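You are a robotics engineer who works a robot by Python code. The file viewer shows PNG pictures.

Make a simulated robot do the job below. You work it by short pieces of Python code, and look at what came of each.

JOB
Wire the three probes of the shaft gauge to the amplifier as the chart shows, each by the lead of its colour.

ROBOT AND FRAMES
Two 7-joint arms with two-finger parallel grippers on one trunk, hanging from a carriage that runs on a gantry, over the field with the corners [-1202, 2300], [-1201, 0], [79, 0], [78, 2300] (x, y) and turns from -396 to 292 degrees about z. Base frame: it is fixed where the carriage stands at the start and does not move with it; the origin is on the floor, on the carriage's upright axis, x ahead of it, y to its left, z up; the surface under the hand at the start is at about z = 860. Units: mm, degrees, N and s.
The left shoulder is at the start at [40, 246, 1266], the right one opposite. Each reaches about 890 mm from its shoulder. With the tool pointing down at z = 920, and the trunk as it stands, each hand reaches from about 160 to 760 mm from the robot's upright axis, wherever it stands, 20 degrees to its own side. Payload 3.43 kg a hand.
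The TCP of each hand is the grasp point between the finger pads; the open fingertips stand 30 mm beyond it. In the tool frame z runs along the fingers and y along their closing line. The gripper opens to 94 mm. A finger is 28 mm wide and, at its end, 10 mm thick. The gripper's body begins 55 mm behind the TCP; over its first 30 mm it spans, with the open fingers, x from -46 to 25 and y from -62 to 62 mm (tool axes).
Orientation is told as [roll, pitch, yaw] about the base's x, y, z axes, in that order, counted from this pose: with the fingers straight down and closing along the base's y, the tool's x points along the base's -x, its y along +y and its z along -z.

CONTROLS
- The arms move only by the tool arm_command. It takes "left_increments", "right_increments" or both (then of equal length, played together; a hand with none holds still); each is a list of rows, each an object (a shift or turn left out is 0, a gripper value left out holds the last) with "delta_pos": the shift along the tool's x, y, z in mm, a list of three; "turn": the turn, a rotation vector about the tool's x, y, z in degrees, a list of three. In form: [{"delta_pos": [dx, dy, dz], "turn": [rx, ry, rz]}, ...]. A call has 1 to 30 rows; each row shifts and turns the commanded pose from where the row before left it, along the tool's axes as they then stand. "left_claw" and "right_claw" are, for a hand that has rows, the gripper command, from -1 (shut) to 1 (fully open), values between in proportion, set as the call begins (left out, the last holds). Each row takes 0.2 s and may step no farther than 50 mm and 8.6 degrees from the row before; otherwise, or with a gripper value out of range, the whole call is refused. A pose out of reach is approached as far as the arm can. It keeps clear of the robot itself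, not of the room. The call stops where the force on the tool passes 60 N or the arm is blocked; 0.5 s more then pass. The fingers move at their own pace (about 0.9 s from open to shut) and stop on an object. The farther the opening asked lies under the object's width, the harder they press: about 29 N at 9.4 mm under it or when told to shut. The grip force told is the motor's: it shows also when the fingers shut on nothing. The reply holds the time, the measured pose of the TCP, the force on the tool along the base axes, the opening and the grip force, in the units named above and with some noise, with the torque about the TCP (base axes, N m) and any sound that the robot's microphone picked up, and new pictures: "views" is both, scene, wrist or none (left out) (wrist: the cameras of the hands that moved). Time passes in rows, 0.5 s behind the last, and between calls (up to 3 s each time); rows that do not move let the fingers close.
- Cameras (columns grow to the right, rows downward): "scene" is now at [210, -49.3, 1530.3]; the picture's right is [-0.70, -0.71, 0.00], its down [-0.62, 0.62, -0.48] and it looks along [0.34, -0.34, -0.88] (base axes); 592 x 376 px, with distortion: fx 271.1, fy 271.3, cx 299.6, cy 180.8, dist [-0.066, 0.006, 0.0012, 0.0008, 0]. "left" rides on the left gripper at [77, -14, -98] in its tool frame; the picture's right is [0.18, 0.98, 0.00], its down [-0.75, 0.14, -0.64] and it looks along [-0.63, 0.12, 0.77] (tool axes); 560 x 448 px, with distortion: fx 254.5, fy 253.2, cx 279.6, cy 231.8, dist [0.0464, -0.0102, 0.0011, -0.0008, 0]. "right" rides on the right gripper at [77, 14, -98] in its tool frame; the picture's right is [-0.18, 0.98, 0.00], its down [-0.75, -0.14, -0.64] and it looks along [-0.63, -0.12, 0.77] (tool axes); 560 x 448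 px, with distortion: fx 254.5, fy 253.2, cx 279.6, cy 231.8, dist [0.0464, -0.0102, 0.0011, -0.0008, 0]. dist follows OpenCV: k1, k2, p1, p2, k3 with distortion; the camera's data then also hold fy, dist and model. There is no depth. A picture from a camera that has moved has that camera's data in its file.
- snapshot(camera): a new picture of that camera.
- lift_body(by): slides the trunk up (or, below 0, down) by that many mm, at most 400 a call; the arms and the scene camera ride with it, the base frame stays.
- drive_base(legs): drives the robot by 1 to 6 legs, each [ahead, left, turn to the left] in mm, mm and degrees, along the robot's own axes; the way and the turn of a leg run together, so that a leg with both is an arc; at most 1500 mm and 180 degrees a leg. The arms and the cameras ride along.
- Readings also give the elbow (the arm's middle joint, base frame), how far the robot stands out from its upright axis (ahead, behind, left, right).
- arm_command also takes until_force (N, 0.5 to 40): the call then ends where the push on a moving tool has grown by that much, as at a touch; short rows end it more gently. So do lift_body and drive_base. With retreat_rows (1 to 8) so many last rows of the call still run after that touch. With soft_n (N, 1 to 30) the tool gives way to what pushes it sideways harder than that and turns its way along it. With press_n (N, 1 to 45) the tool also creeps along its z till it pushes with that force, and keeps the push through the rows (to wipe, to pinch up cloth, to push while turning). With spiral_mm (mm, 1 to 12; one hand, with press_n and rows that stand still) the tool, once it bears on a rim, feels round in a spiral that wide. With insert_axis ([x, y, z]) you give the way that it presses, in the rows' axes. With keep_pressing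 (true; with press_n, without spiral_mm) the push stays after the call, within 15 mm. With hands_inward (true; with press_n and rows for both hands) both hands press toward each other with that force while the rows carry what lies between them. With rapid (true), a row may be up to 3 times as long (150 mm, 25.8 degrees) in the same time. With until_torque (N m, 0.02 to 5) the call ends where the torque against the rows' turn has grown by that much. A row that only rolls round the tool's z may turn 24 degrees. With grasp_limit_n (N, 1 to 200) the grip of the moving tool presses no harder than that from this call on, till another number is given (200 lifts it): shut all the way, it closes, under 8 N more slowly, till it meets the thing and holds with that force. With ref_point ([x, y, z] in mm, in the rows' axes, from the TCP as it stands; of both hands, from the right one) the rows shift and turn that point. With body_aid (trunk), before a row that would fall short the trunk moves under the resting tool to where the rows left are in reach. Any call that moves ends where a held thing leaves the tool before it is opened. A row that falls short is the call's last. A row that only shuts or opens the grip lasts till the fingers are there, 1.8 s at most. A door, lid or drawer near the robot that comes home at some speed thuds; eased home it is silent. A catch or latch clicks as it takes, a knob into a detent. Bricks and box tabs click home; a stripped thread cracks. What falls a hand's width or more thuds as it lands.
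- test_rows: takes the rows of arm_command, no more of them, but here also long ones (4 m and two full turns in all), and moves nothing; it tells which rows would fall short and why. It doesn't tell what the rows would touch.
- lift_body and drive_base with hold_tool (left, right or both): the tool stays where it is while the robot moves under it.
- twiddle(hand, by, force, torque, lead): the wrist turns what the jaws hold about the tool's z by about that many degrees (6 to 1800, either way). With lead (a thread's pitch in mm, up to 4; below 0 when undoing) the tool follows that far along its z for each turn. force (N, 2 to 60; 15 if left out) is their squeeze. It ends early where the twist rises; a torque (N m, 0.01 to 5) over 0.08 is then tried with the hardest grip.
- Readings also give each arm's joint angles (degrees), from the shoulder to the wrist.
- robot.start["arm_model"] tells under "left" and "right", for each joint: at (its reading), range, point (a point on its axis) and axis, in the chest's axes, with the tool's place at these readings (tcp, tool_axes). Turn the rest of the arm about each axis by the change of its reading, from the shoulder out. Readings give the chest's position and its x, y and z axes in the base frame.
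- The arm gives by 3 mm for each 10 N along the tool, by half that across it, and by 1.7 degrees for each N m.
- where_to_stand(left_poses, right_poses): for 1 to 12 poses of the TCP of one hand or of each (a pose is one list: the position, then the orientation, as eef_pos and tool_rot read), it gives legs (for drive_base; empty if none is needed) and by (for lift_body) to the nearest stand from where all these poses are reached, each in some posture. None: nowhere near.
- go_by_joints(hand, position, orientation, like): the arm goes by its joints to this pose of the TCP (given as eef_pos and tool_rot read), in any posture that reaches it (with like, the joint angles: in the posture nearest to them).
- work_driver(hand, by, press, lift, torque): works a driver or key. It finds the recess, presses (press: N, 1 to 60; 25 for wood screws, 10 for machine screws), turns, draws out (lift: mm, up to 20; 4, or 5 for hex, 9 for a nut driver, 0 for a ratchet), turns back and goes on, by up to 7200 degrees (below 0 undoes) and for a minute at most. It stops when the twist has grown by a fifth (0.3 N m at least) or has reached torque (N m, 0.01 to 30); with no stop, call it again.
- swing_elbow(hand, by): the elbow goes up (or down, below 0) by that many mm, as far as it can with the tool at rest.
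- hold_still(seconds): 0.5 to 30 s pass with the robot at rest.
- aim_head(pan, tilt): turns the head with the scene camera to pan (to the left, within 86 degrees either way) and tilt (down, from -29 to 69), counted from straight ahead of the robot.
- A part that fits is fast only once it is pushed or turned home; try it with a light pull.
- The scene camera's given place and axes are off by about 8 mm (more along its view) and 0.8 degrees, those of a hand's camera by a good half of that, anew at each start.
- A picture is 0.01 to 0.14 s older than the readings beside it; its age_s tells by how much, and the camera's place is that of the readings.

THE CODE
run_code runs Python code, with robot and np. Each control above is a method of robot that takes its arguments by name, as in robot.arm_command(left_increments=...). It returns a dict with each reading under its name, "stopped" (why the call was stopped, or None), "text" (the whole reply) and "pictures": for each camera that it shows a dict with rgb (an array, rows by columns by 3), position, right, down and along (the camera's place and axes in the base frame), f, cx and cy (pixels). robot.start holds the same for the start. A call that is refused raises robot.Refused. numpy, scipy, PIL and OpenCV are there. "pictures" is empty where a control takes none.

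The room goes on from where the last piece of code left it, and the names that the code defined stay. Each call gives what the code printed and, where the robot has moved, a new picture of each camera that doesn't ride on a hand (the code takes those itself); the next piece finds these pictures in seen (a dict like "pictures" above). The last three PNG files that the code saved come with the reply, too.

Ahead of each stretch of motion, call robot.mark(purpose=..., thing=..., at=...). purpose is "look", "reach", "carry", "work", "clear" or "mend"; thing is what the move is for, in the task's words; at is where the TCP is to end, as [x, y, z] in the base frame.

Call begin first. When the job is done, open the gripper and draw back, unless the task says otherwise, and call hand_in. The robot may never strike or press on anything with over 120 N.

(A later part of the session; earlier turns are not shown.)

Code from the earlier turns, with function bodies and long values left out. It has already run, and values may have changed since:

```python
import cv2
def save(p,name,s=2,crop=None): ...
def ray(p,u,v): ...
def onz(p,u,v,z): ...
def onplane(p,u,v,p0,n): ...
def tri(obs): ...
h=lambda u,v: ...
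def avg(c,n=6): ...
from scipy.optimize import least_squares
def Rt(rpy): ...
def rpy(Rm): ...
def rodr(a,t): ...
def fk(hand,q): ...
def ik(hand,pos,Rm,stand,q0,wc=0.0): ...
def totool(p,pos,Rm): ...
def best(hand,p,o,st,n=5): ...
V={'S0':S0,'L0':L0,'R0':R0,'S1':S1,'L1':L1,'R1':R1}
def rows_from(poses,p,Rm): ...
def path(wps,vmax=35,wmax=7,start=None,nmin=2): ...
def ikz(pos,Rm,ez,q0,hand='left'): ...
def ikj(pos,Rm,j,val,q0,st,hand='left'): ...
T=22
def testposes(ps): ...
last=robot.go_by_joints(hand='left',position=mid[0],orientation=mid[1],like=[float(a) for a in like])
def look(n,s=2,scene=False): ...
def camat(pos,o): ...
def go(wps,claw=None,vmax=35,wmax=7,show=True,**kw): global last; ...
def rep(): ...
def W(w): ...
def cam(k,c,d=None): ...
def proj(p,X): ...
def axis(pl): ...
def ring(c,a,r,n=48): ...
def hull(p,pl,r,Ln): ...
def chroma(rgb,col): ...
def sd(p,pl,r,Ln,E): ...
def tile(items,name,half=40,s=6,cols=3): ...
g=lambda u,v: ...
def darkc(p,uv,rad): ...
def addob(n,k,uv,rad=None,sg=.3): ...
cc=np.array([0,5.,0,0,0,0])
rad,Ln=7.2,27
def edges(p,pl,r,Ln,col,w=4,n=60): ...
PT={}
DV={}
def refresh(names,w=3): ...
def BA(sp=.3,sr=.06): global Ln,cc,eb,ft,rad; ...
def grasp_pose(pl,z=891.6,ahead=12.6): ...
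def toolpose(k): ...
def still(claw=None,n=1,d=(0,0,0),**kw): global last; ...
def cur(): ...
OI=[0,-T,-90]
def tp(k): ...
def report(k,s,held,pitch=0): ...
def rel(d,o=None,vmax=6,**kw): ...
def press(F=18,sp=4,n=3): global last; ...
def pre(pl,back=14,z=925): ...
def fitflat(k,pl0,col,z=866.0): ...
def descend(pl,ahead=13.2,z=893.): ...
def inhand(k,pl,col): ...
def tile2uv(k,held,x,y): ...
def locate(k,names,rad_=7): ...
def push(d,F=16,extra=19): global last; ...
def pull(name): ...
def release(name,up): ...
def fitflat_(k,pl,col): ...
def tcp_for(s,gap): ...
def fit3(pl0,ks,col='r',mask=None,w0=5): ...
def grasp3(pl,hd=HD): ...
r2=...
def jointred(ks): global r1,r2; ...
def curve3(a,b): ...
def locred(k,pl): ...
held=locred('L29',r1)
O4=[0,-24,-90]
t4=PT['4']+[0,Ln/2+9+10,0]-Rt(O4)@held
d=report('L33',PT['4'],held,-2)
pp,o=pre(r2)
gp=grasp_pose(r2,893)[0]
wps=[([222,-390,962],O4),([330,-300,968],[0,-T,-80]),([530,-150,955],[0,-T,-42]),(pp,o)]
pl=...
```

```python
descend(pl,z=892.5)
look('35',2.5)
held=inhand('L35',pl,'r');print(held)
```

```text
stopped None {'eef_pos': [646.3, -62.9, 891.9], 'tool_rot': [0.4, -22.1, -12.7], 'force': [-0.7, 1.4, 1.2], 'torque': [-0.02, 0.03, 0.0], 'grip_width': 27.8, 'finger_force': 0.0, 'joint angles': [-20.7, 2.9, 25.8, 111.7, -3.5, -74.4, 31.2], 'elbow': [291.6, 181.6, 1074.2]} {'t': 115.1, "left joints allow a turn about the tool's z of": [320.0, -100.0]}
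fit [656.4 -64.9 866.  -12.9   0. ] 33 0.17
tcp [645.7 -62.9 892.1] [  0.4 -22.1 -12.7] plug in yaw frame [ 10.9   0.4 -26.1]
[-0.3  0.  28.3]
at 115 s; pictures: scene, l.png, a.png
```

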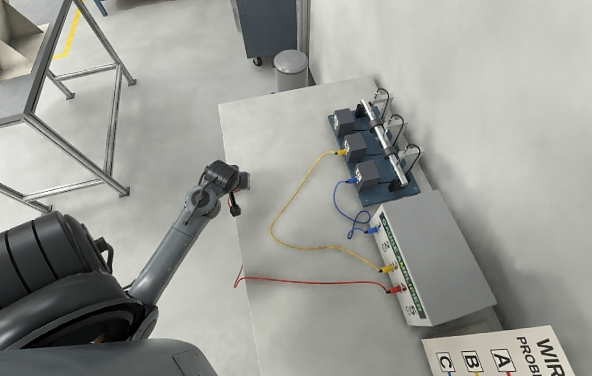

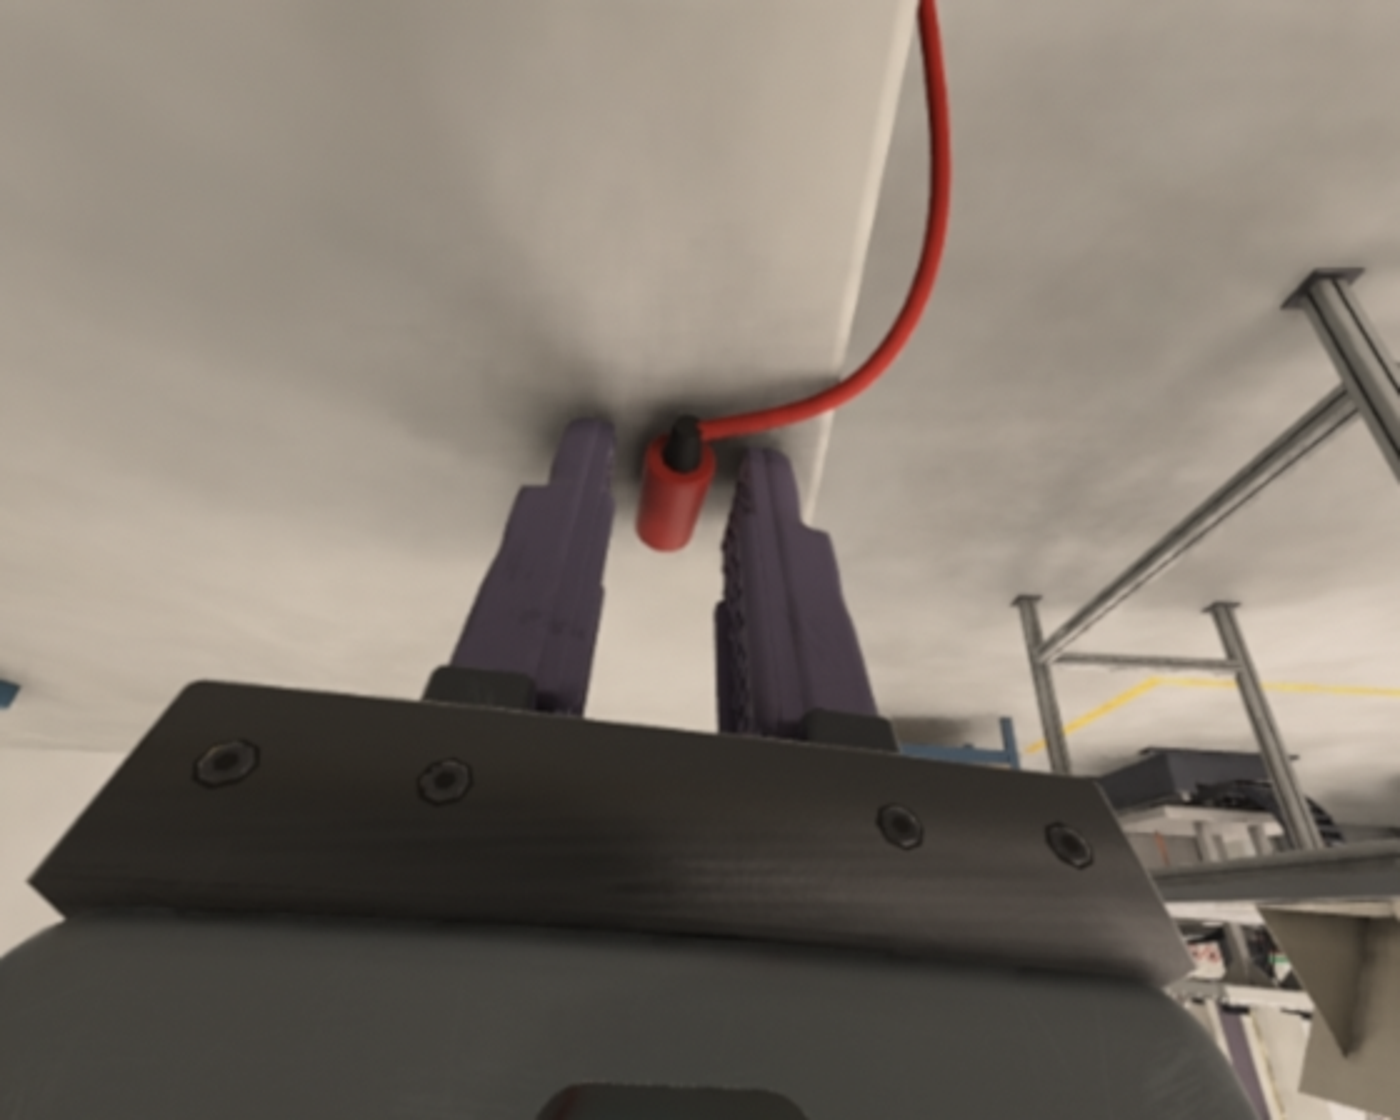

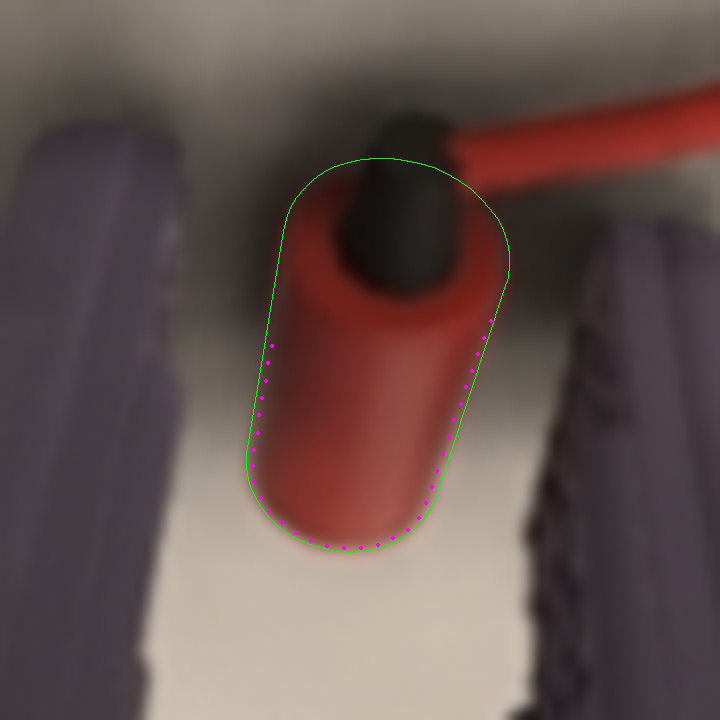

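```python
still(None,1,(-2.0,.45,.3))
look('36',2.5)
held=inhand('L36',pl,'r');print(held)
assert -4.5<held[0]<-.8 and held[2]<31.3
still(-1,2)
assert 11<last['left_grip_width']<15
tA=tcp_for(PT['A'],11)
robot.mark(purpose='carry',thing='red lead, plug to probe socket A',at=[float(a) for a in tcp_for(PT['A'],-9)])
go([([650,-72,928],[0,-T,-17]),([750,-280,950],[0,-T,-72]),(tA+[0,24,2],OI),(tA,OI)],vmax=22)
look('37',2.5,True);locate('L37',['A'],5);d=report('L37',PT['A'],held)
```

```text
stopped None {'eef_pos': [643.8, -61.1, 893.0], 'tool_rot': [0.4, -22.1, -12.7], 'force': [0.3, 0.4, -0.2], 'torque': [-0.01, 0.0, -0.01], 'grip_width': 27.8, 'finger_force': 0.2, 'joint angles': [-21.1, 2.8, 25.6, 112.1, -3.3, -74.4, 31.3], 'elbow': [291.4, 182.1, 1077.2]} {'t': 115.6, "left joints allow a turn about the tool's z of": [320.0, -100.0]}
fit [657.9 -64.3 866.  -13.1   0. ] 36 0.17
tcp [643.7 -61.7 892.8] [  0.4 -22.1 -12.7] plug in yaw frame [ 14.4   0.6 -26.8]
[-3.3  0.  30.2]
stopped None {'eef_pos': [644.0, -61.0, 893.0], 'tool_rot': [0.4, -21.6, -12.5], 'force': [0.5, -0.4, 0.1], 'mean force': [0.05, 0.02, -0.26], 'torque': [0.03, 0.01, -0.01], 'grip_width': 13.3, 'finger_force': 29.3, 'joint angles': [-20.6, 2.4, 26.2, 111.9, -3.9, -74.9, 31.0], 'elbow': [290.9, 179.2, 1071.7]} {'t': 116.5, "left joints allow a turn about the tool's z of": [320.0, -100.0]}
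stopped None {'eef_pos': [775.5, -380.1, 934.0], 'tool_rot': [0.4, -22.0, -90.1], 'force': [0.5, 0.3, 0.2], 'torque': [-0.01, 0.02, 0.03], 'grip_width': 13.3, 'finger_force': 29.2, 'joint angles': [43.0, 15.5, 25.2, 37.2, -30.9, -66.6, -27.5], 'elbow': [514.5, -82.3, 1184.3]} {'t': 120.8, "left joints allow a turn about the tool's z of": [180.0, -300.0]}
locate [-2.1 -0.  -0.2] [-0.4 -0.1]
tcp [ 773.7 -380.1  933.5] plug [ 773.9 -394.5  906.7  -90.     0.1] tip [ 773.9 -417.3  906.8] socket-tip [  3.1 -11.1  -2.5]
at 121 s; pictures: scene, l.png, s.png, a.png
```

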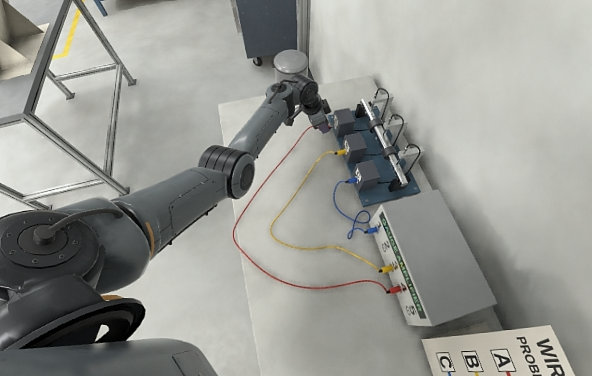

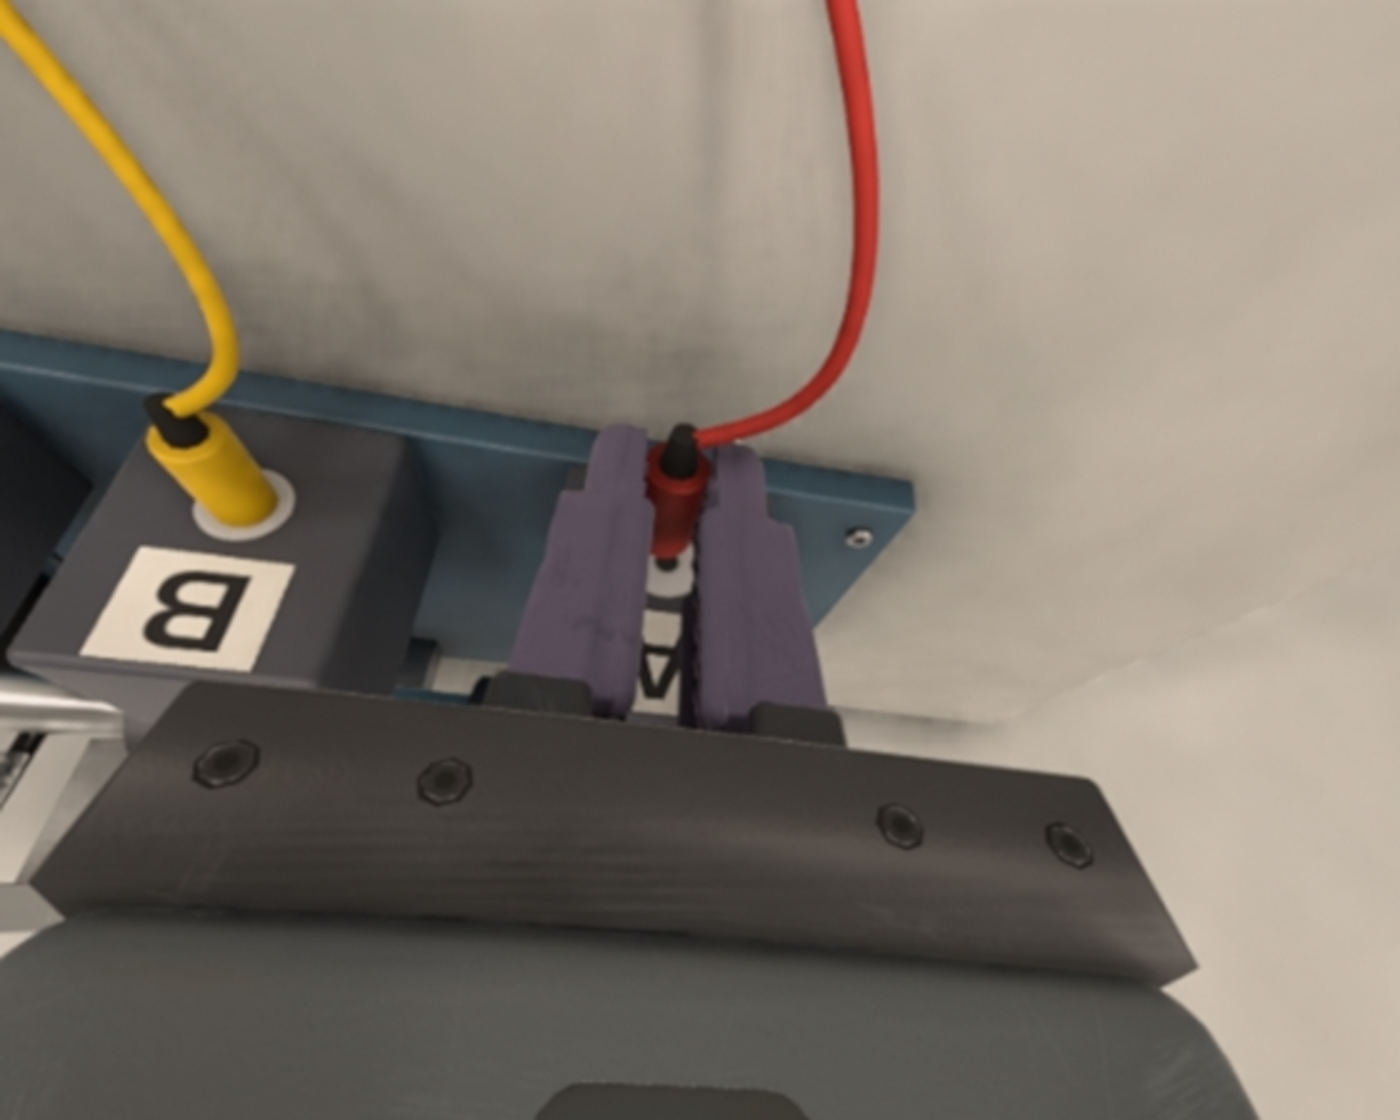

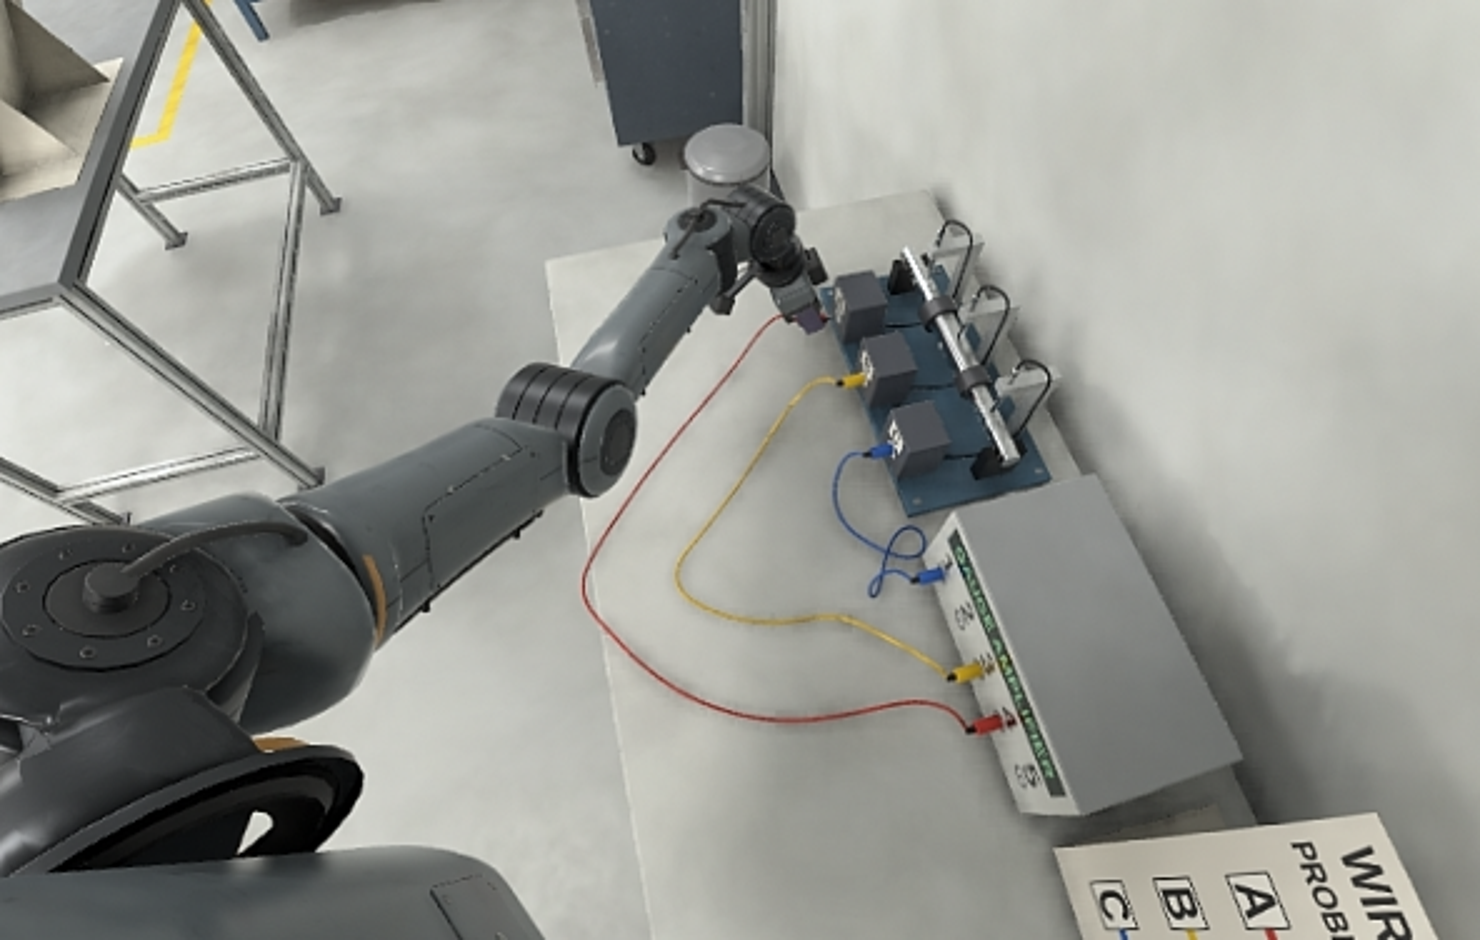

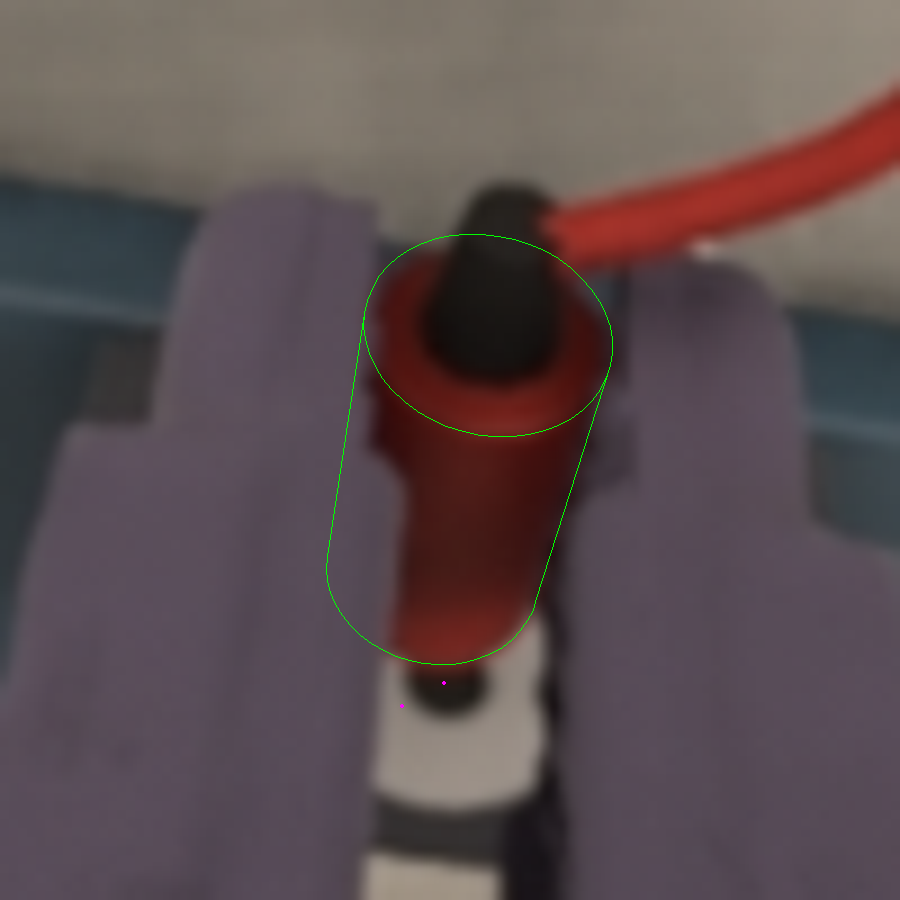

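```python
sA=onplane(cam('L37',cc,DV['L37']),*g(859,537),[0,0,874.4],[0,0,1]);print(sA)
uv0=darkc(V['L37'],g(859,538),2.5)
rel([3.0,-5.5,-2.2])
look('38',2.5)
# track the base plate's screw and label B between the two pictures
def track(k0,k1,X,hw=14):
    a=proj(cam(k0,cc,DV.get(k0)),X)[0];b=proj(cam(k1,cc),X)[0]
    G0=cv2.cvtColor(V[k0]['rgb'],cv2.COLOR_RGB2GRAY);G1=cv2.cvtColor(V[k1]['rgb'],cv2.COLOR_RGB2GRAY)
    n,_,_=cv2.calcOpticalFlowPyrLK(G0,G1,np.float32([[a]]),np.float32([[b]]),winSize=(hw,hw),maxLevel=1,flags=cv2.OPTFLOW_USE_INITIAL_FLOW);return n[0,0]
Xs=[sA]+[onplane(cam('L37',cc,DV['L37']),*g(*u),PT['B'],[0,1,0]) for u in [(293,564),(141,547)]]
ob=[track('L37','L38',X) for X in Xs]
s=least_squares(lambda d:np.r_[d[:3]/.9,d[3:]/.06,np.ravel([(proj(cam('L38',cc,d),X)[0]-uv)/.3 for X,uv in zip(Xs,ob)])],np.zeros(6));DV['L38']=s.x;print(s.x,s.fun[6:]*.3)
d=report('L38',PT['A'],held)
if max(abs(d[0]),abs(d[2]))<1.8:
    robot.mark(purpose='work',thing='red plug, press into probe socket A',at=[float(a) for a in tcp_for(PT['A'],-9)])
    push(d*[.7,1,.7],extra=22)
    look('39',2.5);d=report('L39',PT['A'],held)
```

```text
[ 843.3 -445.3  874.4]
stopped None {'eef_pos': [777.9, -385.6, 932.6], 'tool_rot': [0.4, -22.0, -90.1], 'force': [-0.2, 1.1, -0.3], 'torque': [0.01, 0.01, 0.02], 'grip_width': 13.3, 'finger_force': 29.2, 'joint angles': [45.0, 16.1, 24.0, 33.3, -28.9, -64.6, -29.0], 'elbow': [521.7, -83.2, 1191.6]} {'t': 121.7, "left joints allow a turn about the tool's z of": [170.0, -290.0]}
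[-1.4  0.4 -0.5  0.   0.   0. ] [-0.1  0.  -0.  -0.1 -0.   0.1]
tcp [ 776.6 -385.9  931. ] plug [ 776.8 -400.3  904.2  -90.     0.1] tip [ 776.8 -423.1  904.3] socket-tip [ 0.2 -5.3 -0.1]
stopped stopped in row 13 (left hand): the force on the tool changed by as much as was asked; the commanded pose now lies on the row's line, as far along as the tool got {'eef_pos': [778.9, -400.5, 930.8], 'tool_rot': [-0.1, -21.5, -90.2], 'force': [-0.4, 5.1, -0.1], 'torque': [0.18, 0.02, 0.01], 'grip_width': 13.3, 'finger_force': 28.8, 'joint angles': [51.0, 17.0, 21.2, 22.8, -23.7, -61.0, -33.1], 'elbow': [532.9, -101.9, 1222.1]} {'t': 124.8, "left joints allow a turn about the tool's z of": [150.0, -270.0], 'heard': 'snap'}
tcp [ 779.2 -401.7  930. ] plug [ 779.1 -415.9  903.1  -90.3   -0.5] tip [ 779.  -438.6  902.9] socket-tip [-2.  10.2  1.3]
at 125 s; pictures: scene, l.png, a.png
```

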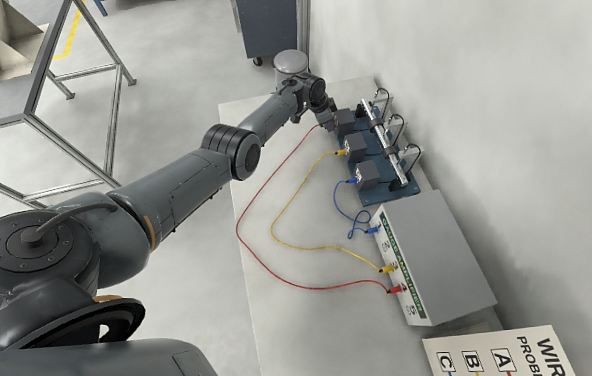

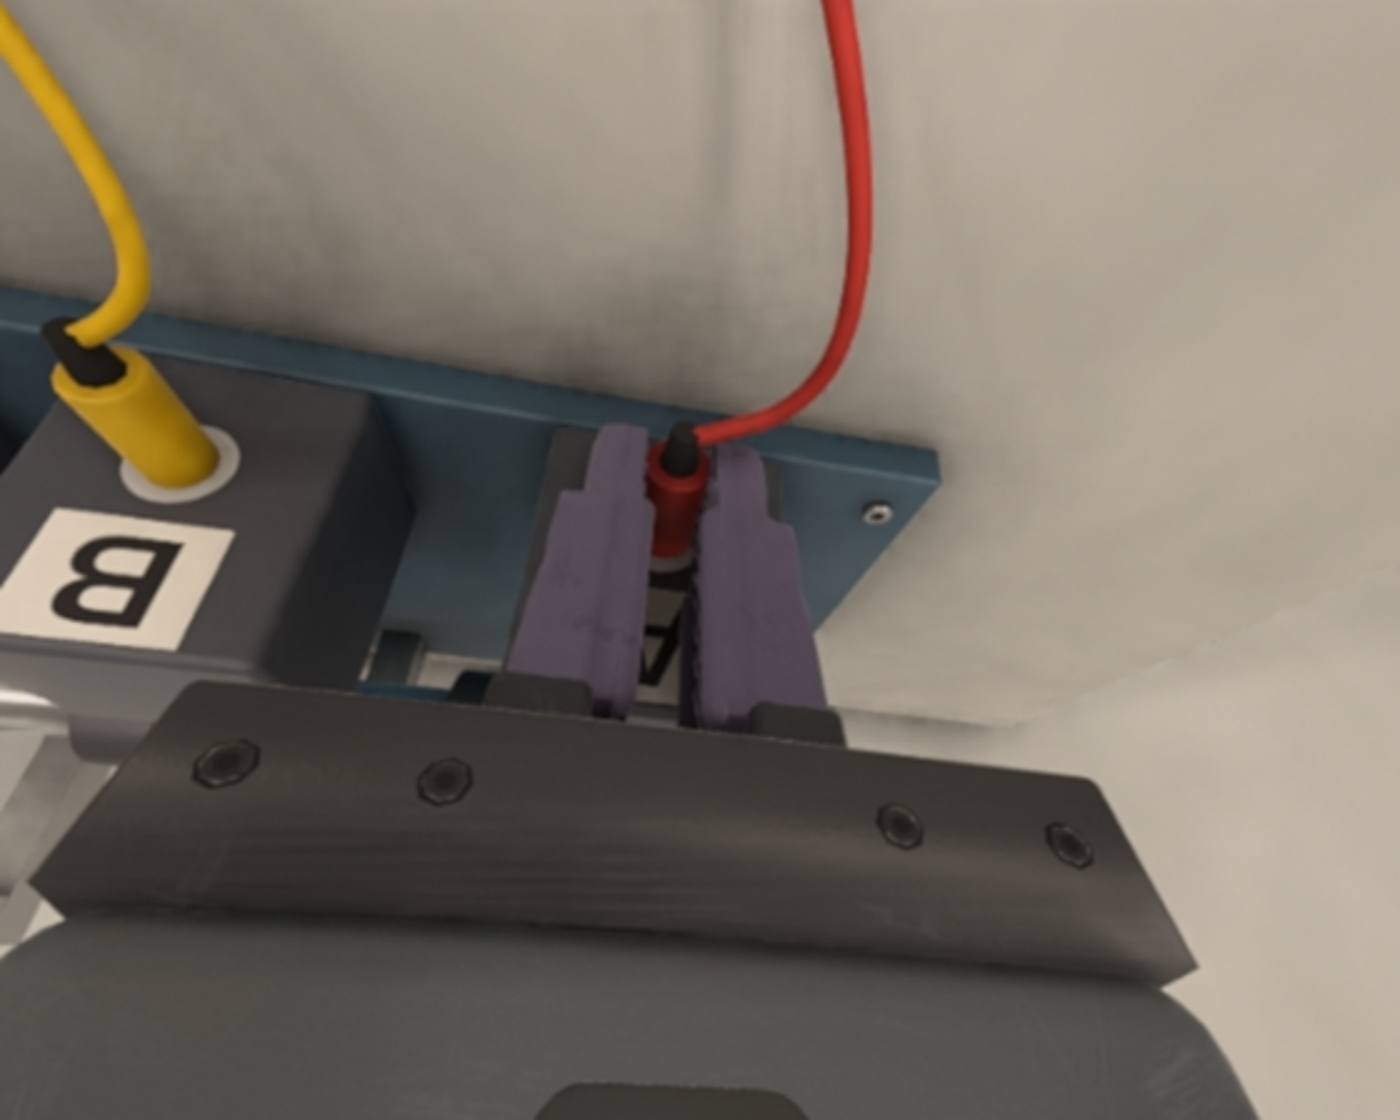

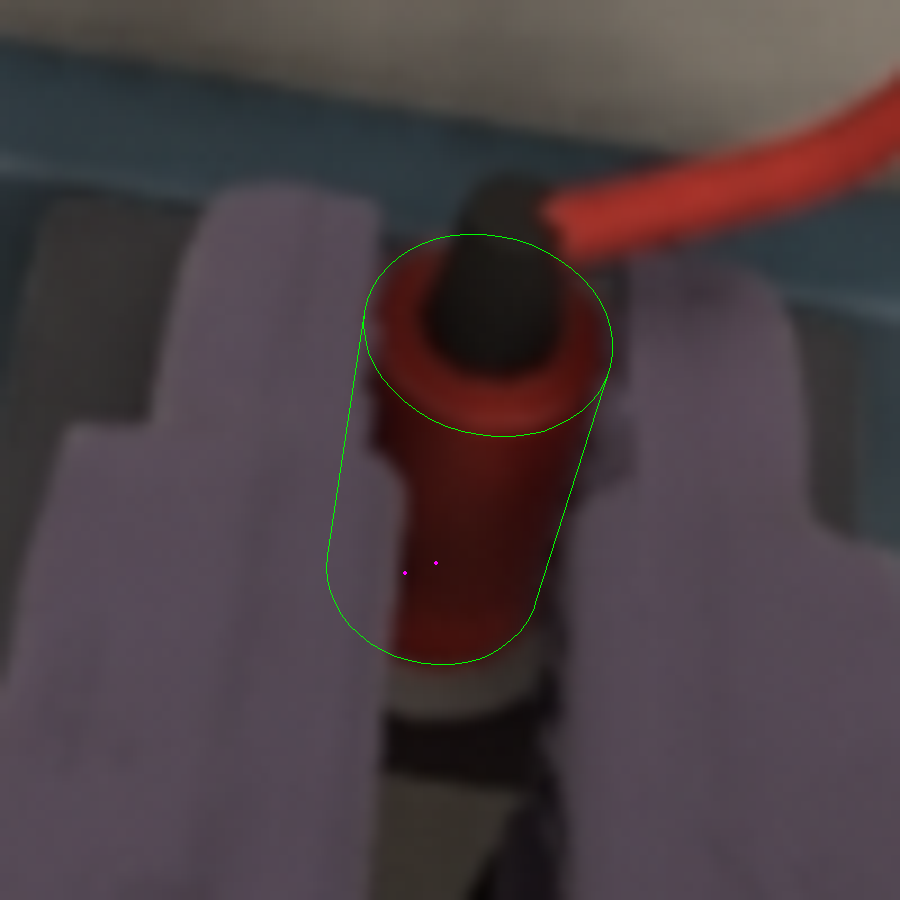

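```python
wps=[([777,-386,962],OI),([715,-310,1020],OI),([540,-200,1060],[0,-T,-88])]
print(robot.test_rows(left_increments=path(wps,30,7))['text'])
if pull('red plug in socket A'):
    release('red plug in socket A',wps[-1][0])
    go(wps,claw=1,vmax=30)
    look('40',2.5,True)
    save(V['L40']['rgb'][::-1,::-1],'a.png',3,(0,170,560,448))
```

```text
every row is in reach
stopped None {'eef_pos': [778.4, -400.2, 930.8], 'tool_rot': [0.5, -22.1, -90.1], 'force': [3.0, -5.5, -4.1], 'mean force': [2.49, -4.88, -3.5], 'torque': [-0.02, -0.09, 0.09], 'grip_width': 13.3, 'finger_force': 29.4, 'joint angles': [48.8, 16.6, 21.7, 26.4, -25.5, -61.4, -31.2], 'elbow': [528.7, -95.5, 1215.6]} {'t': 125.7, "left joints allow a turn about the tool's z of": [150.0, -270.0]}
holds True
stopped None {'eef_pos': [777.8, -402.2, 930.5], 'tool_rot': [-0.1, -22.1, -89.9], 'force': [0.8, 0.0, 0.5], 'torque': [-0.01, 0.01, 0.01], 'grip_width': 27.4, 'finger_force': 0.0, 'joint angles': [49.7, 16.8, 21.9, 24.9, -25.0, -61.2, -31.8], 'elbow': [531.4, -96.3, 1214.9]} {'t': 126.6, "left joints allow a turn about the tool's z of": [150.0, -270.0]}
stopped None {'eef_pos': [539.9, -198.7, 1060.0], 'tool_rot': [0.5, -22.1, -88.4], 'force': [-0.5, 0.4, -0.1], 'torque': [0.0, 0.01, -0.01], 'grip_width': 93.9, 'finger_force': 0.1, 'joint angles': [-2.9, -8.5, 16.6, 130.1, 22.9, -110.1, -65.2], 'elbow': [279.0, 51.4, 1064.8]} {'t': 130.8, "left joints allow a turn about the tool's z of": [30.0, -20.0]}
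at 131 s; pictures: scene, l.png, s.png, a.png
```

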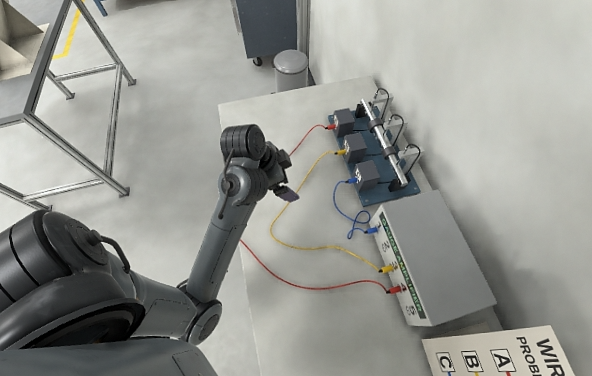

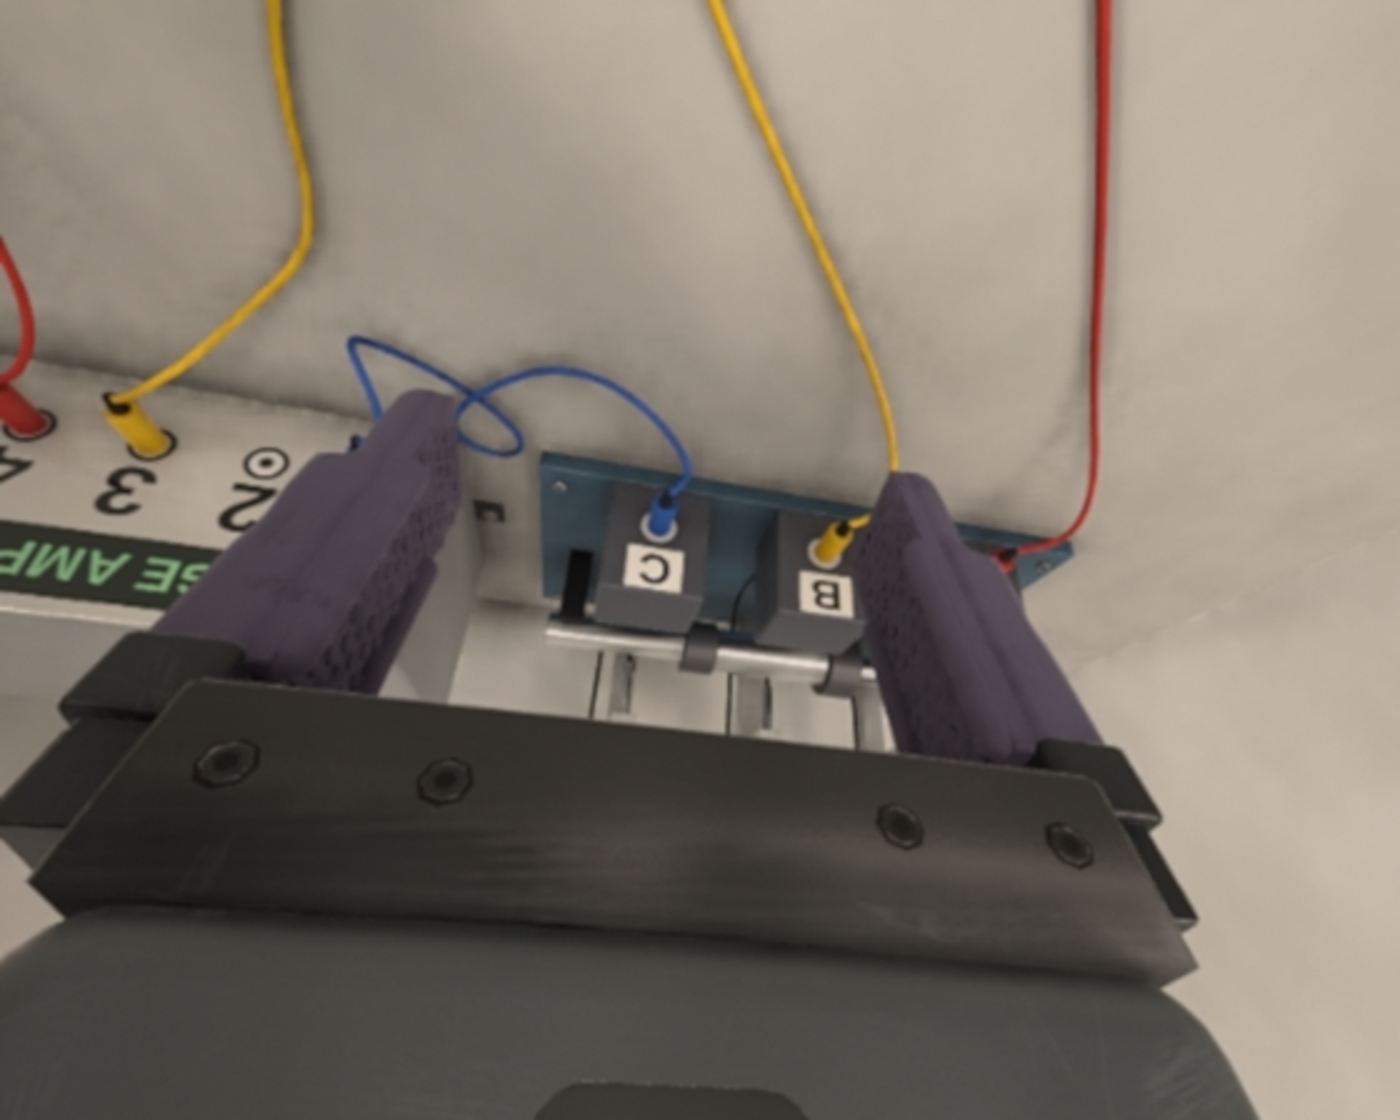

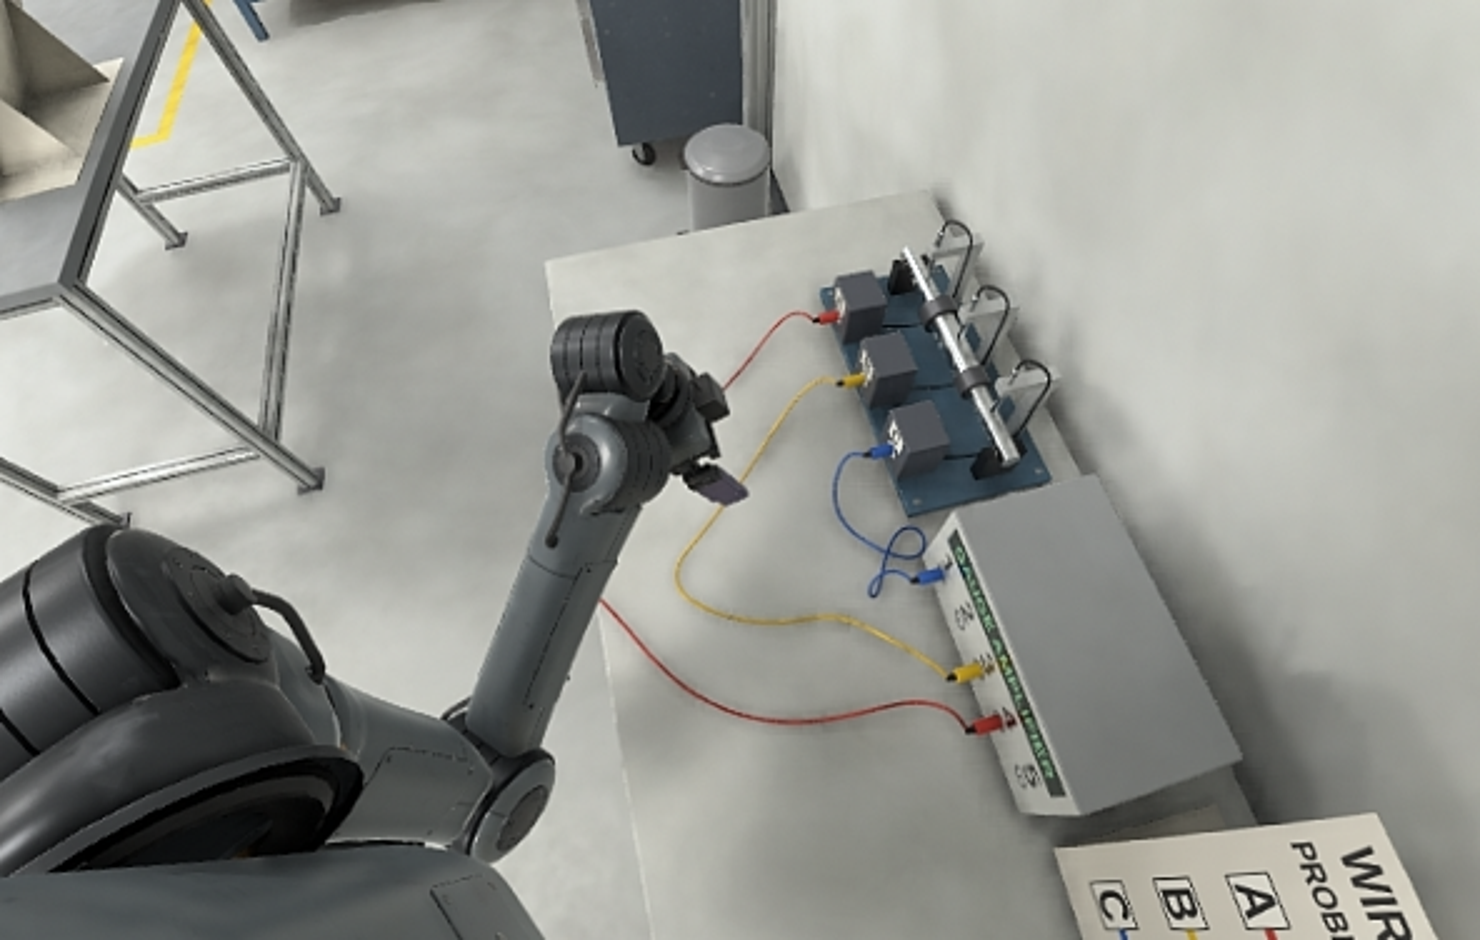

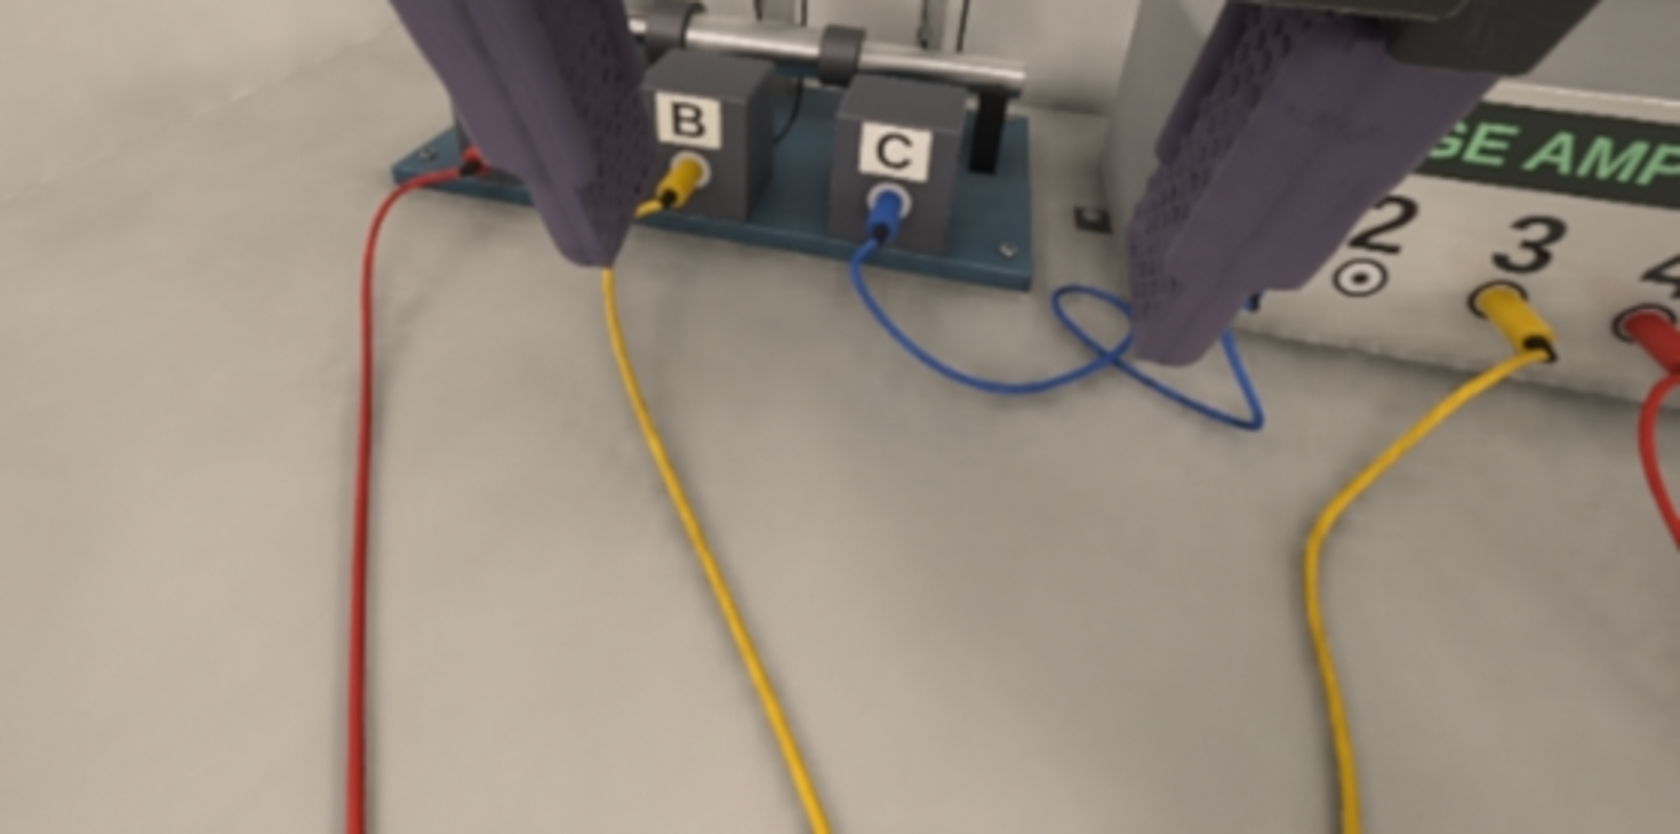

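Request:
hand_in()

```text
Handed in.
```

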